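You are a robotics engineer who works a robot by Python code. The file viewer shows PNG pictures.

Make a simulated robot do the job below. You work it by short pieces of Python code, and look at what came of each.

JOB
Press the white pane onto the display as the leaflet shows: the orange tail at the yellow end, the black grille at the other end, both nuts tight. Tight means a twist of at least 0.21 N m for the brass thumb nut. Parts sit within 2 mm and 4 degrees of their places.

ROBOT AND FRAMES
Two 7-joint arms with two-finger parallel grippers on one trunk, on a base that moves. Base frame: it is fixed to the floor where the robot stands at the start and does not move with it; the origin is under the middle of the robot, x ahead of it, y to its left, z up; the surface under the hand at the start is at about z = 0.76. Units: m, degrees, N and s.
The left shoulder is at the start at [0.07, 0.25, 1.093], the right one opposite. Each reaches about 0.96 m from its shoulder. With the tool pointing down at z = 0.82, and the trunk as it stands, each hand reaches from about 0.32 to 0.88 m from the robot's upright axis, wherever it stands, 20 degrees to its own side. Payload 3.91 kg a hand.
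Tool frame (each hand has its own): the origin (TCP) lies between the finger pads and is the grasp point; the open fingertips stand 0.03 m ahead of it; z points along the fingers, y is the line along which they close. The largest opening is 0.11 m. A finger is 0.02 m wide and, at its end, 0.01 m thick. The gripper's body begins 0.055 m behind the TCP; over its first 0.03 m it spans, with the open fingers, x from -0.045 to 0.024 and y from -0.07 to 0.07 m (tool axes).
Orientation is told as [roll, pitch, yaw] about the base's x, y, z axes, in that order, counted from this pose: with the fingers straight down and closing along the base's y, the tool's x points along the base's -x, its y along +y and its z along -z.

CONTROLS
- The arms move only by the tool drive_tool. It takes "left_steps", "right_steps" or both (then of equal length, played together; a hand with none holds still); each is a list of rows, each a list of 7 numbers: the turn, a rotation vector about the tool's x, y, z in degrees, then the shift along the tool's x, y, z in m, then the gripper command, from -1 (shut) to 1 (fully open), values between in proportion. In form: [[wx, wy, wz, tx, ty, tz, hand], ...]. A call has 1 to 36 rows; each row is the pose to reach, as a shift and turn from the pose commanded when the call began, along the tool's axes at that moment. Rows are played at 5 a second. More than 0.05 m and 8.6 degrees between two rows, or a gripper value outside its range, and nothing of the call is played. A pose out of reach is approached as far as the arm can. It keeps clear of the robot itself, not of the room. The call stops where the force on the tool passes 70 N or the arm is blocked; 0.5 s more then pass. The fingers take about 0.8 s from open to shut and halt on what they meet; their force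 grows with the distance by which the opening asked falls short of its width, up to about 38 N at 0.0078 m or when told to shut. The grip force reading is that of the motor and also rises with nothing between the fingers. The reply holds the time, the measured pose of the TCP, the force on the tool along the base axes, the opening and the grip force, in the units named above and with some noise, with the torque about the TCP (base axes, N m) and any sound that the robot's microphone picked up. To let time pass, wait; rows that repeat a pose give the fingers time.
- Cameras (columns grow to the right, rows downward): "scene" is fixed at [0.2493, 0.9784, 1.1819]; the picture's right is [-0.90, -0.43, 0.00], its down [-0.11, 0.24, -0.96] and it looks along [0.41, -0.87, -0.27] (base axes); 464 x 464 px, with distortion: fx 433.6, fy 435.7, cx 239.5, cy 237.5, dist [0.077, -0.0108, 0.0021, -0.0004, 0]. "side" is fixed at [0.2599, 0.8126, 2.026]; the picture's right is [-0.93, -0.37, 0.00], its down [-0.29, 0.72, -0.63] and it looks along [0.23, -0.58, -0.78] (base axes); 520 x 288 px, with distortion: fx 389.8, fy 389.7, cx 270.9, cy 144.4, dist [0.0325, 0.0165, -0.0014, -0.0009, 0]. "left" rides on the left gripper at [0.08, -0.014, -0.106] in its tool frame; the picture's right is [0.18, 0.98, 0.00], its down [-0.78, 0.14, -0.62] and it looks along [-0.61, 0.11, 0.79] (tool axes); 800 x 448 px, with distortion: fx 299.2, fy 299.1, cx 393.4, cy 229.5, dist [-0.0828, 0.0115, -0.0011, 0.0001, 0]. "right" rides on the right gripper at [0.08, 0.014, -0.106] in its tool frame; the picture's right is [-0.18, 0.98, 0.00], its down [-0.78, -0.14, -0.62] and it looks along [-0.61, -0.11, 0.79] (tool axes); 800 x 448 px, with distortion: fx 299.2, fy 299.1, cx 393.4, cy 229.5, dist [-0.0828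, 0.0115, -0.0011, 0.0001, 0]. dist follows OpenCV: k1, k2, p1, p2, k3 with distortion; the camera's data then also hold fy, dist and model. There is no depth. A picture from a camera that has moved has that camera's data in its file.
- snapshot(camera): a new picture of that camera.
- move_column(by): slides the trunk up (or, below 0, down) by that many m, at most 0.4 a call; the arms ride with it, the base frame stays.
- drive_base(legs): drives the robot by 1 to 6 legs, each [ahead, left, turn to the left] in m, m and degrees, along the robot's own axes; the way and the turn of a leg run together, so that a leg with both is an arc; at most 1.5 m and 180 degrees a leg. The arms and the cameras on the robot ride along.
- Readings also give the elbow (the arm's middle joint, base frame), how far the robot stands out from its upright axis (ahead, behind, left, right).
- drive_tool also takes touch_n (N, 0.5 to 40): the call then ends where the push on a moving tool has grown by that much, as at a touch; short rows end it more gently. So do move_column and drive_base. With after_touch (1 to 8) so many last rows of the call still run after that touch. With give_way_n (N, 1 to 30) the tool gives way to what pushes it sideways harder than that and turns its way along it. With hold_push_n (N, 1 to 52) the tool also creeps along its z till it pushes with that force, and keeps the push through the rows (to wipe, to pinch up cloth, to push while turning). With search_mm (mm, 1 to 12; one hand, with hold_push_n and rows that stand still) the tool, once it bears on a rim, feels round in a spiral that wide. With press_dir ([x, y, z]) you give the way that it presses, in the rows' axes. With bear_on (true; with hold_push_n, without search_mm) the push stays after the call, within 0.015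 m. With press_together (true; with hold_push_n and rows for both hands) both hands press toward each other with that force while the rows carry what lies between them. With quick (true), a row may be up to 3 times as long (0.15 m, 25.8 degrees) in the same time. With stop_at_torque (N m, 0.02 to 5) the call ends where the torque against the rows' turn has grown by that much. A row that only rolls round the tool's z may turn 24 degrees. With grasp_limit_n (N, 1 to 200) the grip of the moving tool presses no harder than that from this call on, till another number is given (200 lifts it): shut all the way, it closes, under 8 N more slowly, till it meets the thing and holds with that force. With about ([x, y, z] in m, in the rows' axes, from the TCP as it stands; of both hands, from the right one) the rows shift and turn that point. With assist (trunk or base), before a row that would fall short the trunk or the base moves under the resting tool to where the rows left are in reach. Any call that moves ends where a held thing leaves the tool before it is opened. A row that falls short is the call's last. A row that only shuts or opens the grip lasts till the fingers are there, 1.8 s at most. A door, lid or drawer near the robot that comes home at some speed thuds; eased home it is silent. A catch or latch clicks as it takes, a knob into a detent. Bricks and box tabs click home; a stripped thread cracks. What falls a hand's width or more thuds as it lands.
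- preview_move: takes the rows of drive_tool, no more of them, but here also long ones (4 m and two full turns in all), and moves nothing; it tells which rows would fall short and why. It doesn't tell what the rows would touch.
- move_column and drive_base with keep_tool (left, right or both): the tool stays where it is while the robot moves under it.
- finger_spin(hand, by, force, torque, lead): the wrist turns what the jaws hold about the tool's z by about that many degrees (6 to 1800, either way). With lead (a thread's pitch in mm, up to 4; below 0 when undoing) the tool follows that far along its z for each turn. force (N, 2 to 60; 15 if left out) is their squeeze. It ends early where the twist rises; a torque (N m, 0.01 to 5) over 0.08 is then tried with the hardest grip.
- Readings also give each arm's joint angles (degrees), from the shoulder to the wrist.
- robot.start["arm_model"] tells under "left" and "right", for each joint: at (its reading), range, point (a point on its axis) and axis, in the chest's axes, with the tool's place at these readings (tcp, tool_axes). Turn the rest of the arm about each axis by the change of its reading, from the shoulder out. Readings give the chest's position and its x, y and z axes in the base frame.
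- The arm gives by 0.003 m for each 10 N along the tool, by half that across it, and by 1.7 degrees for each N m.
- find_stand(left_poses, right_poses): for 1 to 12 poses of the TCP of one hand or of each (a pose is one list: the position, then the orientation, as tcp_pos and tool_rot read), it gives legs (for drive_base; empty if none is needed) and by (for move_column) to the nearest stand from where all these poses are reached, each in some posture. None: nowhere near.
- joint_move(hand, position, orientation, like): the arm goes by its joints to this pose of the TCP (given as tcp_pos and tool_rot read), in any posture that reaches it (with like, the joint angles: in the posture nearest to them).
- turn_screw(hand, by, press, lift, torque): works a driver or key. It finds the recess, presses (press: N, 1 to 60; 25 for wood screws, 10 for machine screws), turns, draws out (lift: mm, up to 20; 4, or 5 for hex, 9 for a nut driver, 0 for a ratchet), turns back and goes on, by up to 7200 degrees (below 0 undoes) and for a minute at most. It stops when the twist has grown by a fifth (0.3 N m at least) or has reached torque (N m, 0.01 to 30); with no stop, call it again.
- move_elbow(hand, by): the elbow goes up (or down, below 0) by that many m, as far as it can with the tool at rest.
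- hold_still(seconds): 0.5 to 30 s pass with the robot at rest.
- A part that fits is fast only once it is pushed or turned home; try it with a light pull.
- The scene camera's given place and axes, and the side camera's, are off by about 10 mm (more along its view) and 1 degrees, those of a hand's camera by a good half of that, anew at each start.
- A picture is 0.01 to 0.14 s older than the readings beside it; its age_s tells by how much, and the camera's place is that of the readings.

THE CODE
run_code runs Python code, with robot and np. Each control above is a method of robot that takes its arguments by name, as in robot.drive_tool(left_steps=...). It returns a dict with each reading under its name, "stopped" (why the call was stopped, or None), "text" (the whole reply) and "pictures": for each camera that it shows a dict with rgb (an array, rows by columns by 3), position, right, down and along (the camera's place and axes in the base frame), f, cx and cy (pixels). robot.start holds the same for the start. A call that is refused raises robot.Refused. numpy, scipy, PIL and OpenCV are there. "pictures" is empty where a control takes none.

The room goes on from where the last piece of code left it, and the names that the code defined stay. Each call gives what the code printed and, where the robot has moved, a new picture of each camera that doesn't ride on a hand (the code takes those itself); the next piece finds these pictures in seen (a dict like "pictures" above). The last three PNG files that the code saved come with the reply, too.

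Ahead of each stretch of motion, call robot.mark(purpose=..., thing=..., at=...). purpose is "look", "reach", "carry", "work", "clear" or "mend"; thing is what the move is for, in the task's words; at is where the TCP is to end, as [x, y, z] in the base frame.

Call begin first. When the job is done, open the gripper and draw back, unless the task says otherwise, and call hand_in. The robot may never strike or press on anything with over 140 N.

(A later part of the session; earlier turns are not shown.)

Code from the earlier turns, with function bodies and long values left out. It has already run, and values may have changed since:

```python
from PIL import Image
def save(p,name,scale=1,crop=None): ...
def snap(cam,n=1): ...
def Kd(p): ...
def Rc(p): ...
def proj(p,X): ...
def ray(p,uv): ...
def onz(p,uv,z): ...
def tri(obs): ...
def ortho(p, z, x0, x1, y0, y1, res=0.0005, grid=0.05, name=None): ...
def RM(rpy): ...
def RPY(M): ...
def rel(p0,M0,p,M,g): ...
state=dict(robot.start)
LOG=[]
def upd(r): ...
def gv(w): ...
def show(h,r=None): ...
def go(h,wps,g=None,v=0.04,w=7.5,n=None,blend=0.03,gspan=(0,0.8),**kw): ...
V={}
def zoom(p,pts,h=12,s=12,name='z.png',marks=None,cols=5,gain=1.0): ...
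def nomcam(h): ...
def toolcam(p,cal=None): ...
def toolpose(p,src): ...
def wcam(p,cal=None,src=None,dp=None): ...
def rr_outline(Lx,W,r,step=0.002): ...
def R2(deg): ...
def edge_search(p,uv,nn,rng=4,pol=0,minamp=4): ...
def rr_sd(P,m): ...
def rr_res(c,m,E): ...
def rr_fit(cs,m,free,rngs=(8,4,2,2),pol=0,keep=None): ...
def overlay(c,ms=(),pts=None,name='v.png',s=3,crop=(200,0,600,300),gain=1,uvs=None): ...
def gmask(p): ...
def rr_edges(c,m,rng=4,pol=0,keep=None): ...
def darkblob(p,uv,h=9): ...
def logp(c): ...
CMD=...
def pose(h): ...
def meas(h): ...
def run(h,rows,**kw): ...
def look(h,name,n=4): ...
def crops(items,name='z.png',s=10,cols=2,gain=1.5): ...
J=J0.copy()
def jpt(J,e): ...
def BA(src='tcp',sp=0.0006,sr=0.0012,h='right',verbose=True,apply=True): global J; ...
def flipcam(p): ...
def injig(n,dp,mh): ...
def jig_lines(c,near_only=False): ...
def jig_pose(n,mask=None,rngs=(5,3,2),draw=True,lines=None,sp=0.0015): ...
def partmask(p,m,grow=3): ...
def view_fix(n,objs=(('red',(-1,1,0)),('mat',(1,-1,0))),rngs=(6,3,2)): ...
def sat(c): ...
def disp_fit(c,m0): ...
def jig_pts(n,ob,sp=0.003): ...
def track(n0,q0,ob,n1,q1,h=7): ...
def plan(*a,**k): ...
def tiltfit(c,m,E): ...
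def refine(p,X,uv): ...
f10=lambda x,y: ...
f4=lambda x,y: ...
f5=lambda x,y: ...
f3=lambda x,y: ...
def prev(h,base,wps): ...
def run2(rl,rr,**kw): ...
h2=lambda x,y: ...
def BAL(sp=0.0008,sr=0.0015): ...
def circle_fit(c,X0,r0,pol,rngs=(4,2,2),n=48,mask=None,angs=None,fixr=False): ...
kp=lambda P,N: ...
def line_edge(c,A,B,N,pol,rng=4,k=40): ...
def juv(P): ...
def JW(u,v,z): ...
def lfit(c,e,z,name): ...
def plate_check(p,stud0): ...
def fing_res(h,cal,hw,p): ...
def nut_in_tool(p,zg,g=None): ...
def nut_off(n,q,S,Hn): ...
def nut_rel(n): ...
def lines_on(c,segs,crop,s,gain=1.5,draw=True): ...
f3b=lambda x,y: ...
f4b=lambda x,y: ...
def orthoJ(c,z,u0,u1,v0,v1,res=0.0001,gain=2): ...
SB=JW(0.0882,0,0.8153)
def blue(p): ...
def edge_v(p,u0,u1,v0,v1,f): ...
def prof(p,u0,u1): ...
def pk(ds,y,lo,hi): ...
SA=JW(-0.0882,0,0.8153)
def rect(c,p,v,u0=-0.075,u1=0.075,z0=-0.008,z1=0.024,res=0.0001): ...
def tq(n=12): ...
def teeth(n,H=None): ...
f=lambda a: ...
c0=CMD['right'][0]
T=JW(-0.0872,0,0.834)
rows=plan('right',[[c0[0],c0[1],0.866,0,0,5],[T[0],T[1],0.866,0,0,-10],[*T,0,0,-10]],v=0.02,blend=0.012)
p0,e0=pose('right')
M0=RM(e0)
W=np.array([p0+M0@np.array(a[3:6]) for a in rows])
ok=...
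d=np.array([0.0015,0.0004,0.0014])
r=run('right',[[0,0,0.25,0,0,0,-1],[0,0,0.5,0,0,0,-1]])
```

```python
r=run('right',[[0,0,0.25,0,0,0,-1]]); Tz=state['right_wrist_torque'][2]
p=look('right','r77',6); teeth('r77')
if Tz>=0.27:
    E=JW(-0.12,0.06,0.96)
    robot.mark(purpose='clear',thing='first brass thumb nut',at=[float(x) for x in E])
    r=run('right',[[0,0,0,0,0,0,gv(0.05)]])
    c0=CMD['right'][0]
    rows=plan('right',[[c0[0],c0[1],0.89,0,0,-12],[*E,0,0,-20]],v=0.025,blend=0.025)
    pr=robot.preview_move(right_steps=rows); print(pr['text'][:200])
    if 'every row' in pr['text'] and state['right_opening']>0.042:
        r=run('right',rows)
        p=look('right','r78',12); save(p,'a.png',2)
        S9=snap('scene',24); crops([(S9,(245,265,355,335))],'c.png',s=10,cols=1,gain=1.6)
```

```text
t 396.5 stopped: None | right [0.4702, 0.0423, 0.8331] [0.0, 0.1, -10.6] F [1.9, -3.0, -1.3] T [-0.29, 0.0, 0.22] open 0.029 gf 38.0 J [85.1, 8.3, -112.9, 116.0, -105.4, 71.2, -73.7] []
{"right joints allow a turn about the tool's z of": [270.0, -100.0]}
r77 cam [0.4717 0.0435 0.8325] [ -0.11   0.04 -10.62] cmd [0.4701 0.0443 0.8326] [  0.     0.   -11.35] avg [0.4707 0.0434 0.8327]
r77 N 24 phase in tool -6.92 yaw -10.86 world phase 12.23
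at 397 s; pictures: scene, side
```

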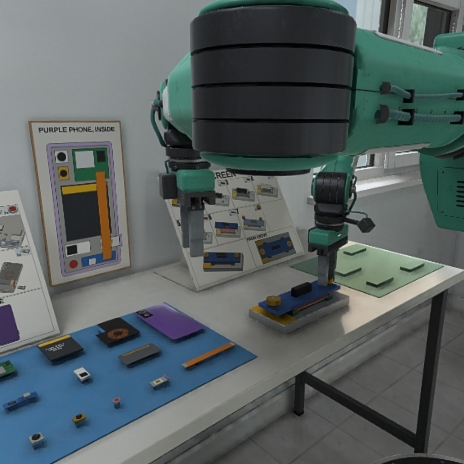

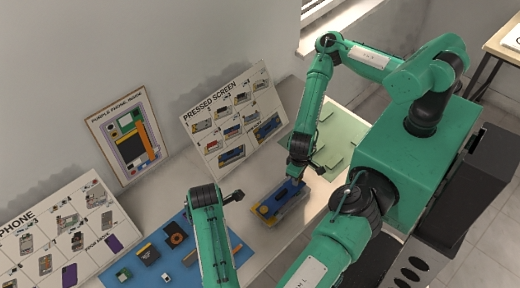

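```python
r=run('right',[[0,0,0.35,0,0,0,-1],[0,0,0.7,0,0,0,-1]]); Tz=state['right_wrist_torque'][2]
p=look('right','r78',6); teeth('r78')
```

```text
t 397.1 stopped: None | right [0.4701, 0.0422, 0.8331] [0.0, -0.3, -11.2] F [1.4, -3.7, 0.1] T [0.0, -0.03, 0.29] open 0.029 gf 38.3 J [85.1, 8.3, -113.0, 116.2, -106.0, 71.3, -72.8] []
{"right joints allow a turn about the tool's z of": [270.0, -100.0]}
r78 cam [0.4715 0.0428 0.8336] [  0.07  -0.38 -11.12] cmd [0.4701 0.0443 0.8326] [  0.     0.   -12.05] avg [0.4706 0.0431 0.8331]
r78 N 24 phase in tool -6.28 yaw -11.46 world phase 12.26
at 397 s; pictures: scene, side
```

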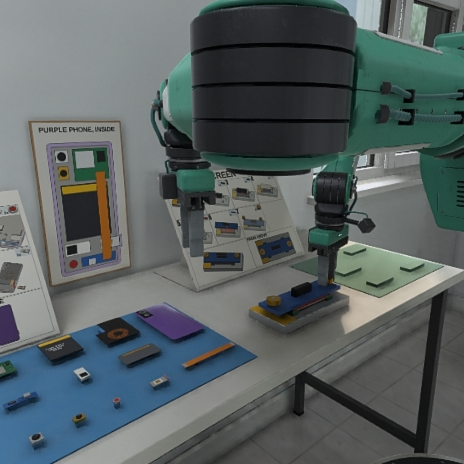

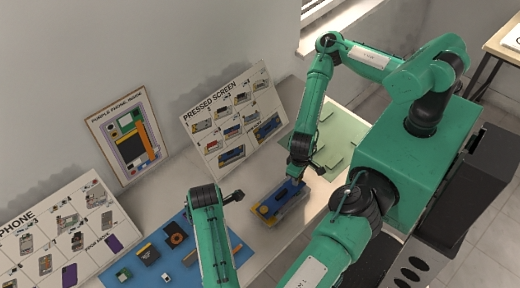

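```python
E=JW(-0.10,0.07,0.96)
robot.mark(purpose='clear',thing='first brass thumb nut',at=[float(x) for x in E])
r=run('right',[[0,0,0,0,0,0,gv(0.05)]])
c0=CMD['right'][0]
rows=plan('right',[[c0[0],c0[1],0.89,0,0,-13],[*E,0,0,-20]],g=gv(0.07),v=0.025,blend=0.025)
pr=robot.preview_move(right_steps=rows); print(pr['text'][:200])
if 'every row' in pr['text'] and state['right_opening']>0.042:
    r=run('right',rows)
    p=look('right','r79',12); save(p,'a.png',2)
    S9=snap('scene',24); crops([(S9,(245,265,355,335))],'c.png',s=10,cols=1,gain=1.6)
    a=robot.start['pictures']['scene']['rgb'].astype(np.uint8); b=np.clip(S9['rgb'],0,255).astype(np.uint8)
    Image.fromarray(np.hstack([a,b])).resize((464*4,464*2),Image.BICUBIC).save('b.png')
```

```text
t 397.7 stopped: None | right [0.4693, 0.0448, 0.8334] [-0.1, -0.2, -11.7] F [-0.8, 0.3, 0.2] T [0.01, -0.01, 0.01] open 0.0501 gf 0.1 J [85.0, 8.2, -112.9, 116.1, -105.9, 71.4, -72.2] []
{'left_mean force': [0.05, -0.05, -0.05], 'right_mean force': [0.19, -1.4, 0.0], "right joints allow a turn about the tool's z of": [270.0, -100.0]}
every row is in reach
t 399.9 stopped: None | right [0.4016, 0.059, 0.9596] [0.2, 0.0, -19.6] F [0.4, 0.5, 0.3] T [-0.02, 0.0, 0.0] open 0.0698 gf 0.2 J [94.6, 6.8, -100.8, 129.9, -93.4, 79.1, -52.8] []
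{"right joints allow a turn about the tool's z of": [220.0, -110.0]}
r79 cam [0.4034 0.0595 0.9594] [  0.21  -0.07 -19.52] cmd [0.402  0.0589 0.96  ] [  0.   0. -20.] avg [0.4023 0.0591 0.9597]
at 400 s; pictures: scene, side, a.png, c.png, b.png
```

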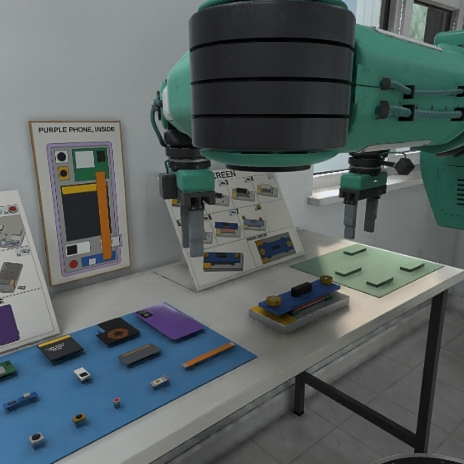

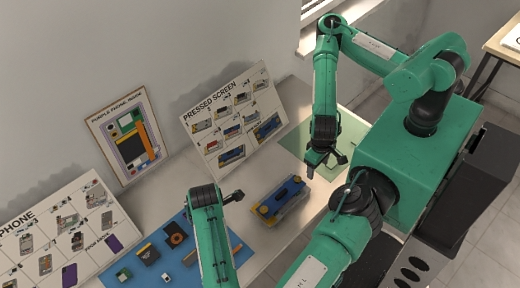

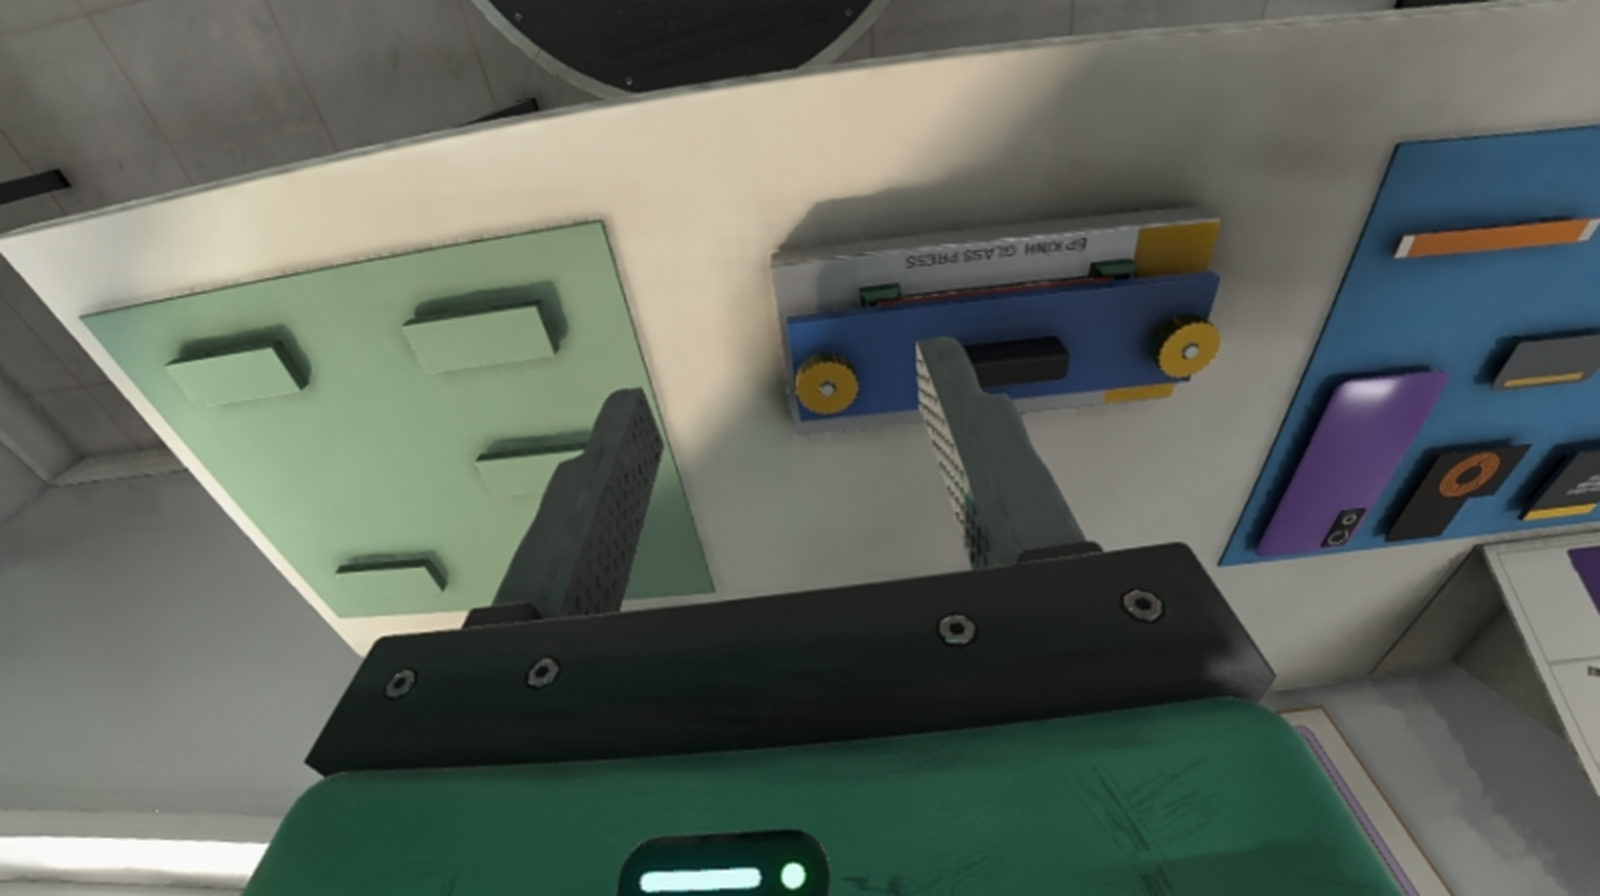

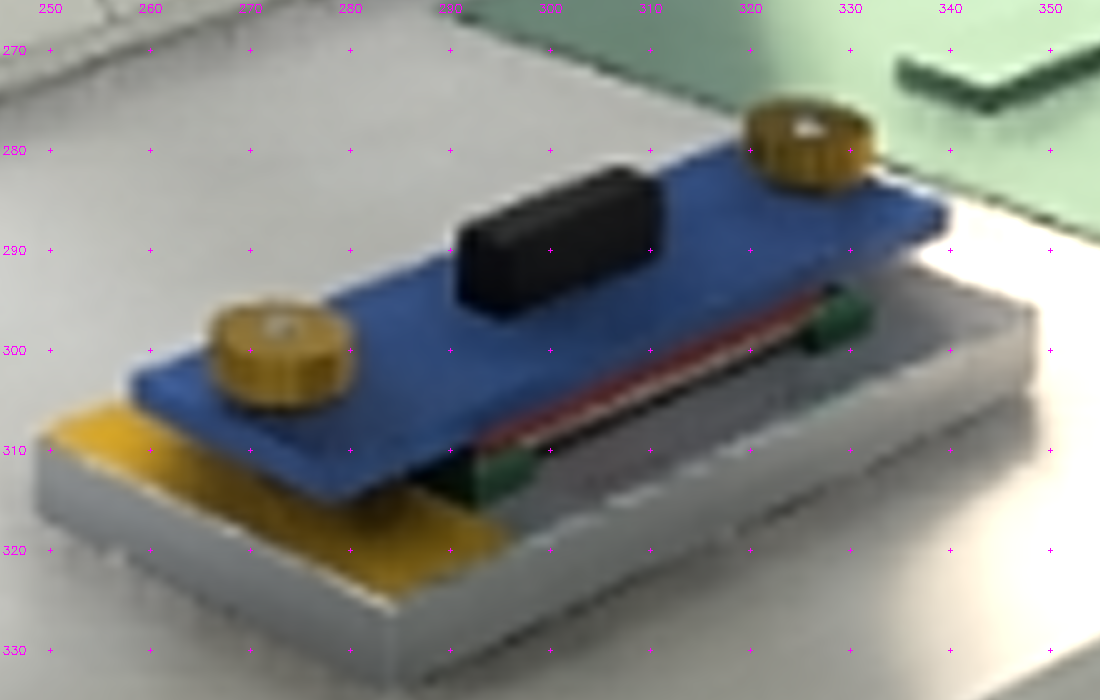

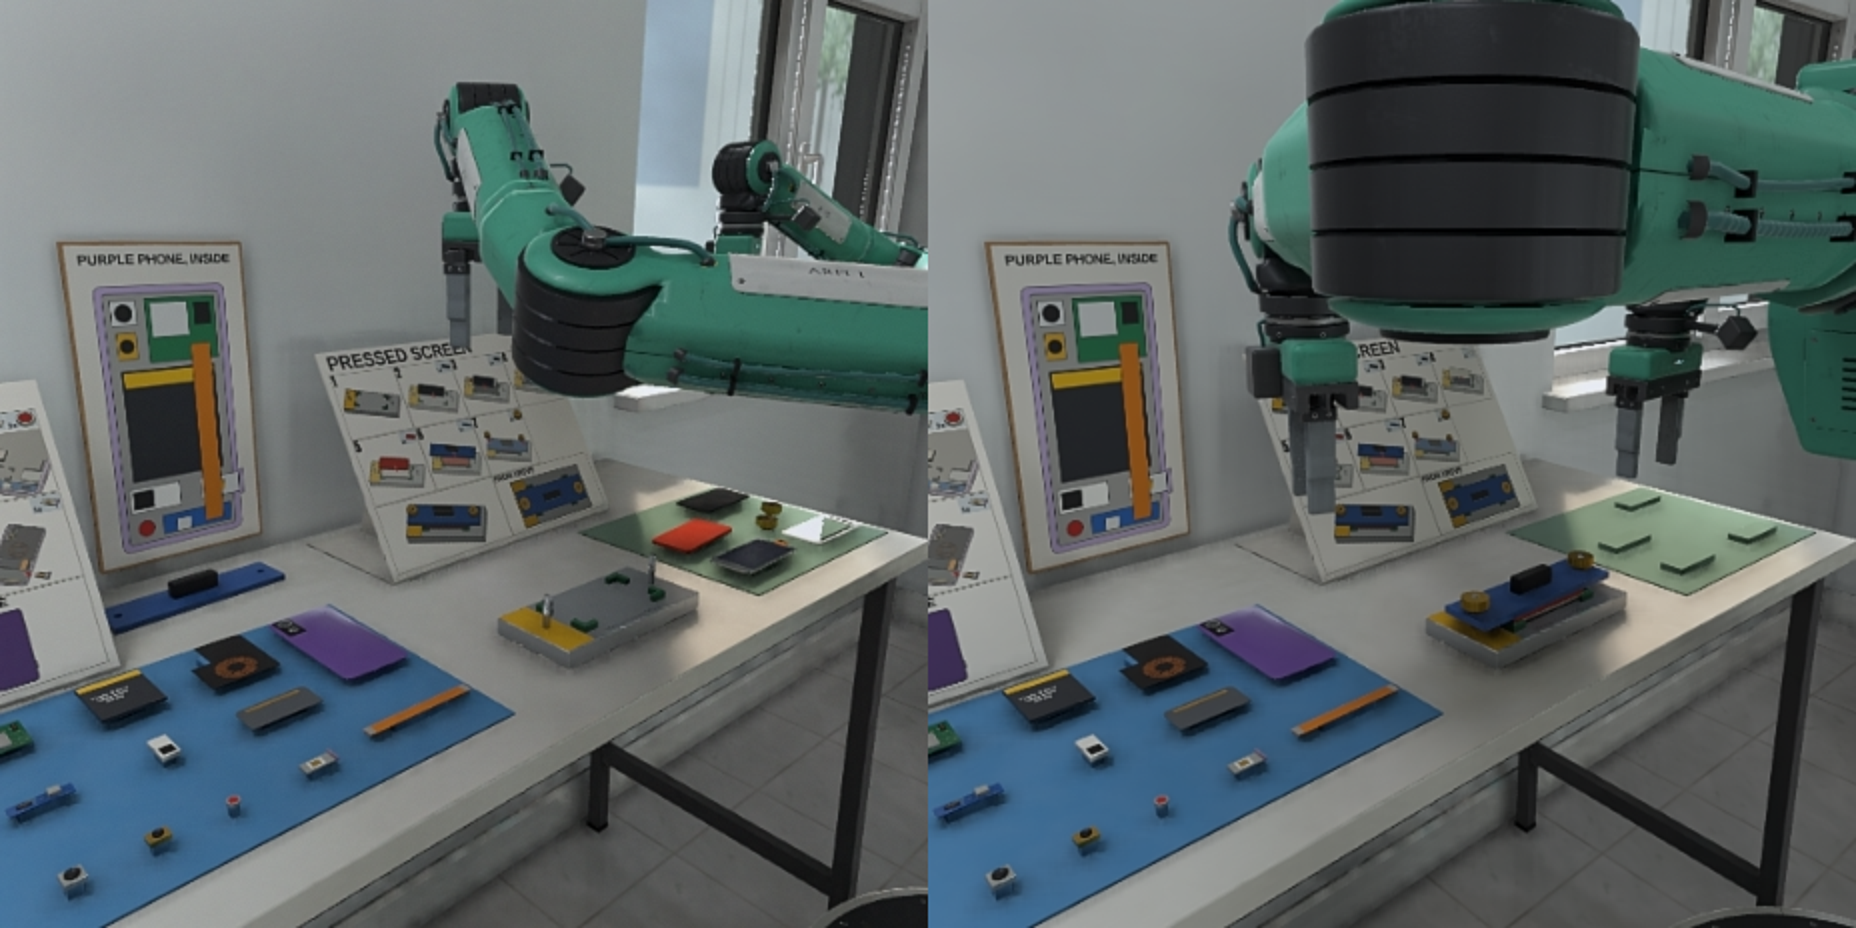

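```python
p=V['r79']
ob79=[('a-lu,b+t,0',545,131.8),('a+t,b+t,h',568,132),('-a-t,b+t,h',429.8,146.8),('lu-a,b+t,0',449.5,141.6),('us,0,hs',595.5,175.8),('-us,0,hs',413.3,194.3),('uy,wy,0',569.2,114.2)]
q79=jig_pts('r79',ob79); c=wcam(p,dp=q79)
us,zs,im=rect(c,p,0.029)
Image.fromarray(np.clip(im*2,0,255).astype(np.uint8)).save('b.png')
for a,b in ((-0.042,-0.02),(-0.015,0.015),(0.02,0.042)):
    pr_=im[:,(us>a)&(us<b)].mean(1); g=pr_[:,1]; dg=np.gradient(g); d=zs*1000
    print((a,b),'floor/black',round(pk(d,dg,-3,1.5),2),'white peak',round(pk(d,g,3,8),2),'red peak',round(pk(d,pr_[:,0]-pr_[:,1],5,12),2),'red/blue',round(pk(d,np.gradient(pr_[:,0]-pr_[:,2]),8,14),2))
print('plate corners uv mm',[(juv(P)*1000).round(1).tolist() for P in onz(c,[(393.5,160),(609.5,138),(400.5,210.5),(594,190.5)],J[2]+0.018)])
print('sounds',[(l['clock'],k,v) for l in LOG for k,v in l.items() if 'sound' in k or 'hear' in k])
```

```text
r79 cost 4.7 [-0.62 -0.23  1.11] [-0.08  0.1   0.12] [0.4017 0.0589 0.9608]
[-0.  -0.5  0.1 -0.3 -0.  -0.3 -0.2 -0.  -0.3  0.2  0.3  0.7  0.1  0.2]
(-0.042, -0.02) floor/black -1.46 white peak 3.16 red peak 6.16 red/blue 9.88
(-0.015, 0.015) floor/black -1.19 white peak 3.99 red peak 5.95 red/blue 9.65
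(0.02, 0.042) floor/black -1.17 white peak 3.7 red peak 5.82 red/blue 10.0
plate corners uv mm [[-104.0, 31.0], [104.0, 29.9], [-104.1, -28.4], [104.1, -28.5]]
sounds []
at 400 s; pictures: b.png
```

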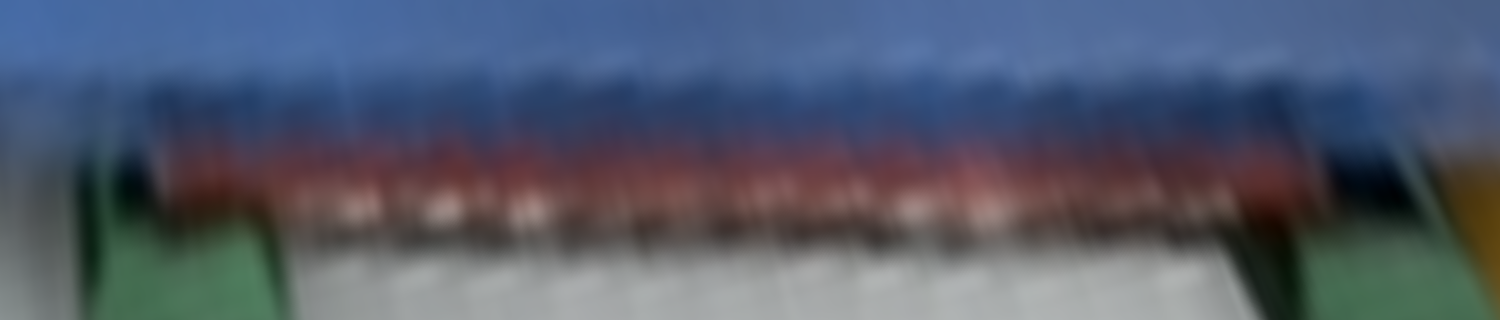

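Request:
hand_in()

```text
Handed in.
```

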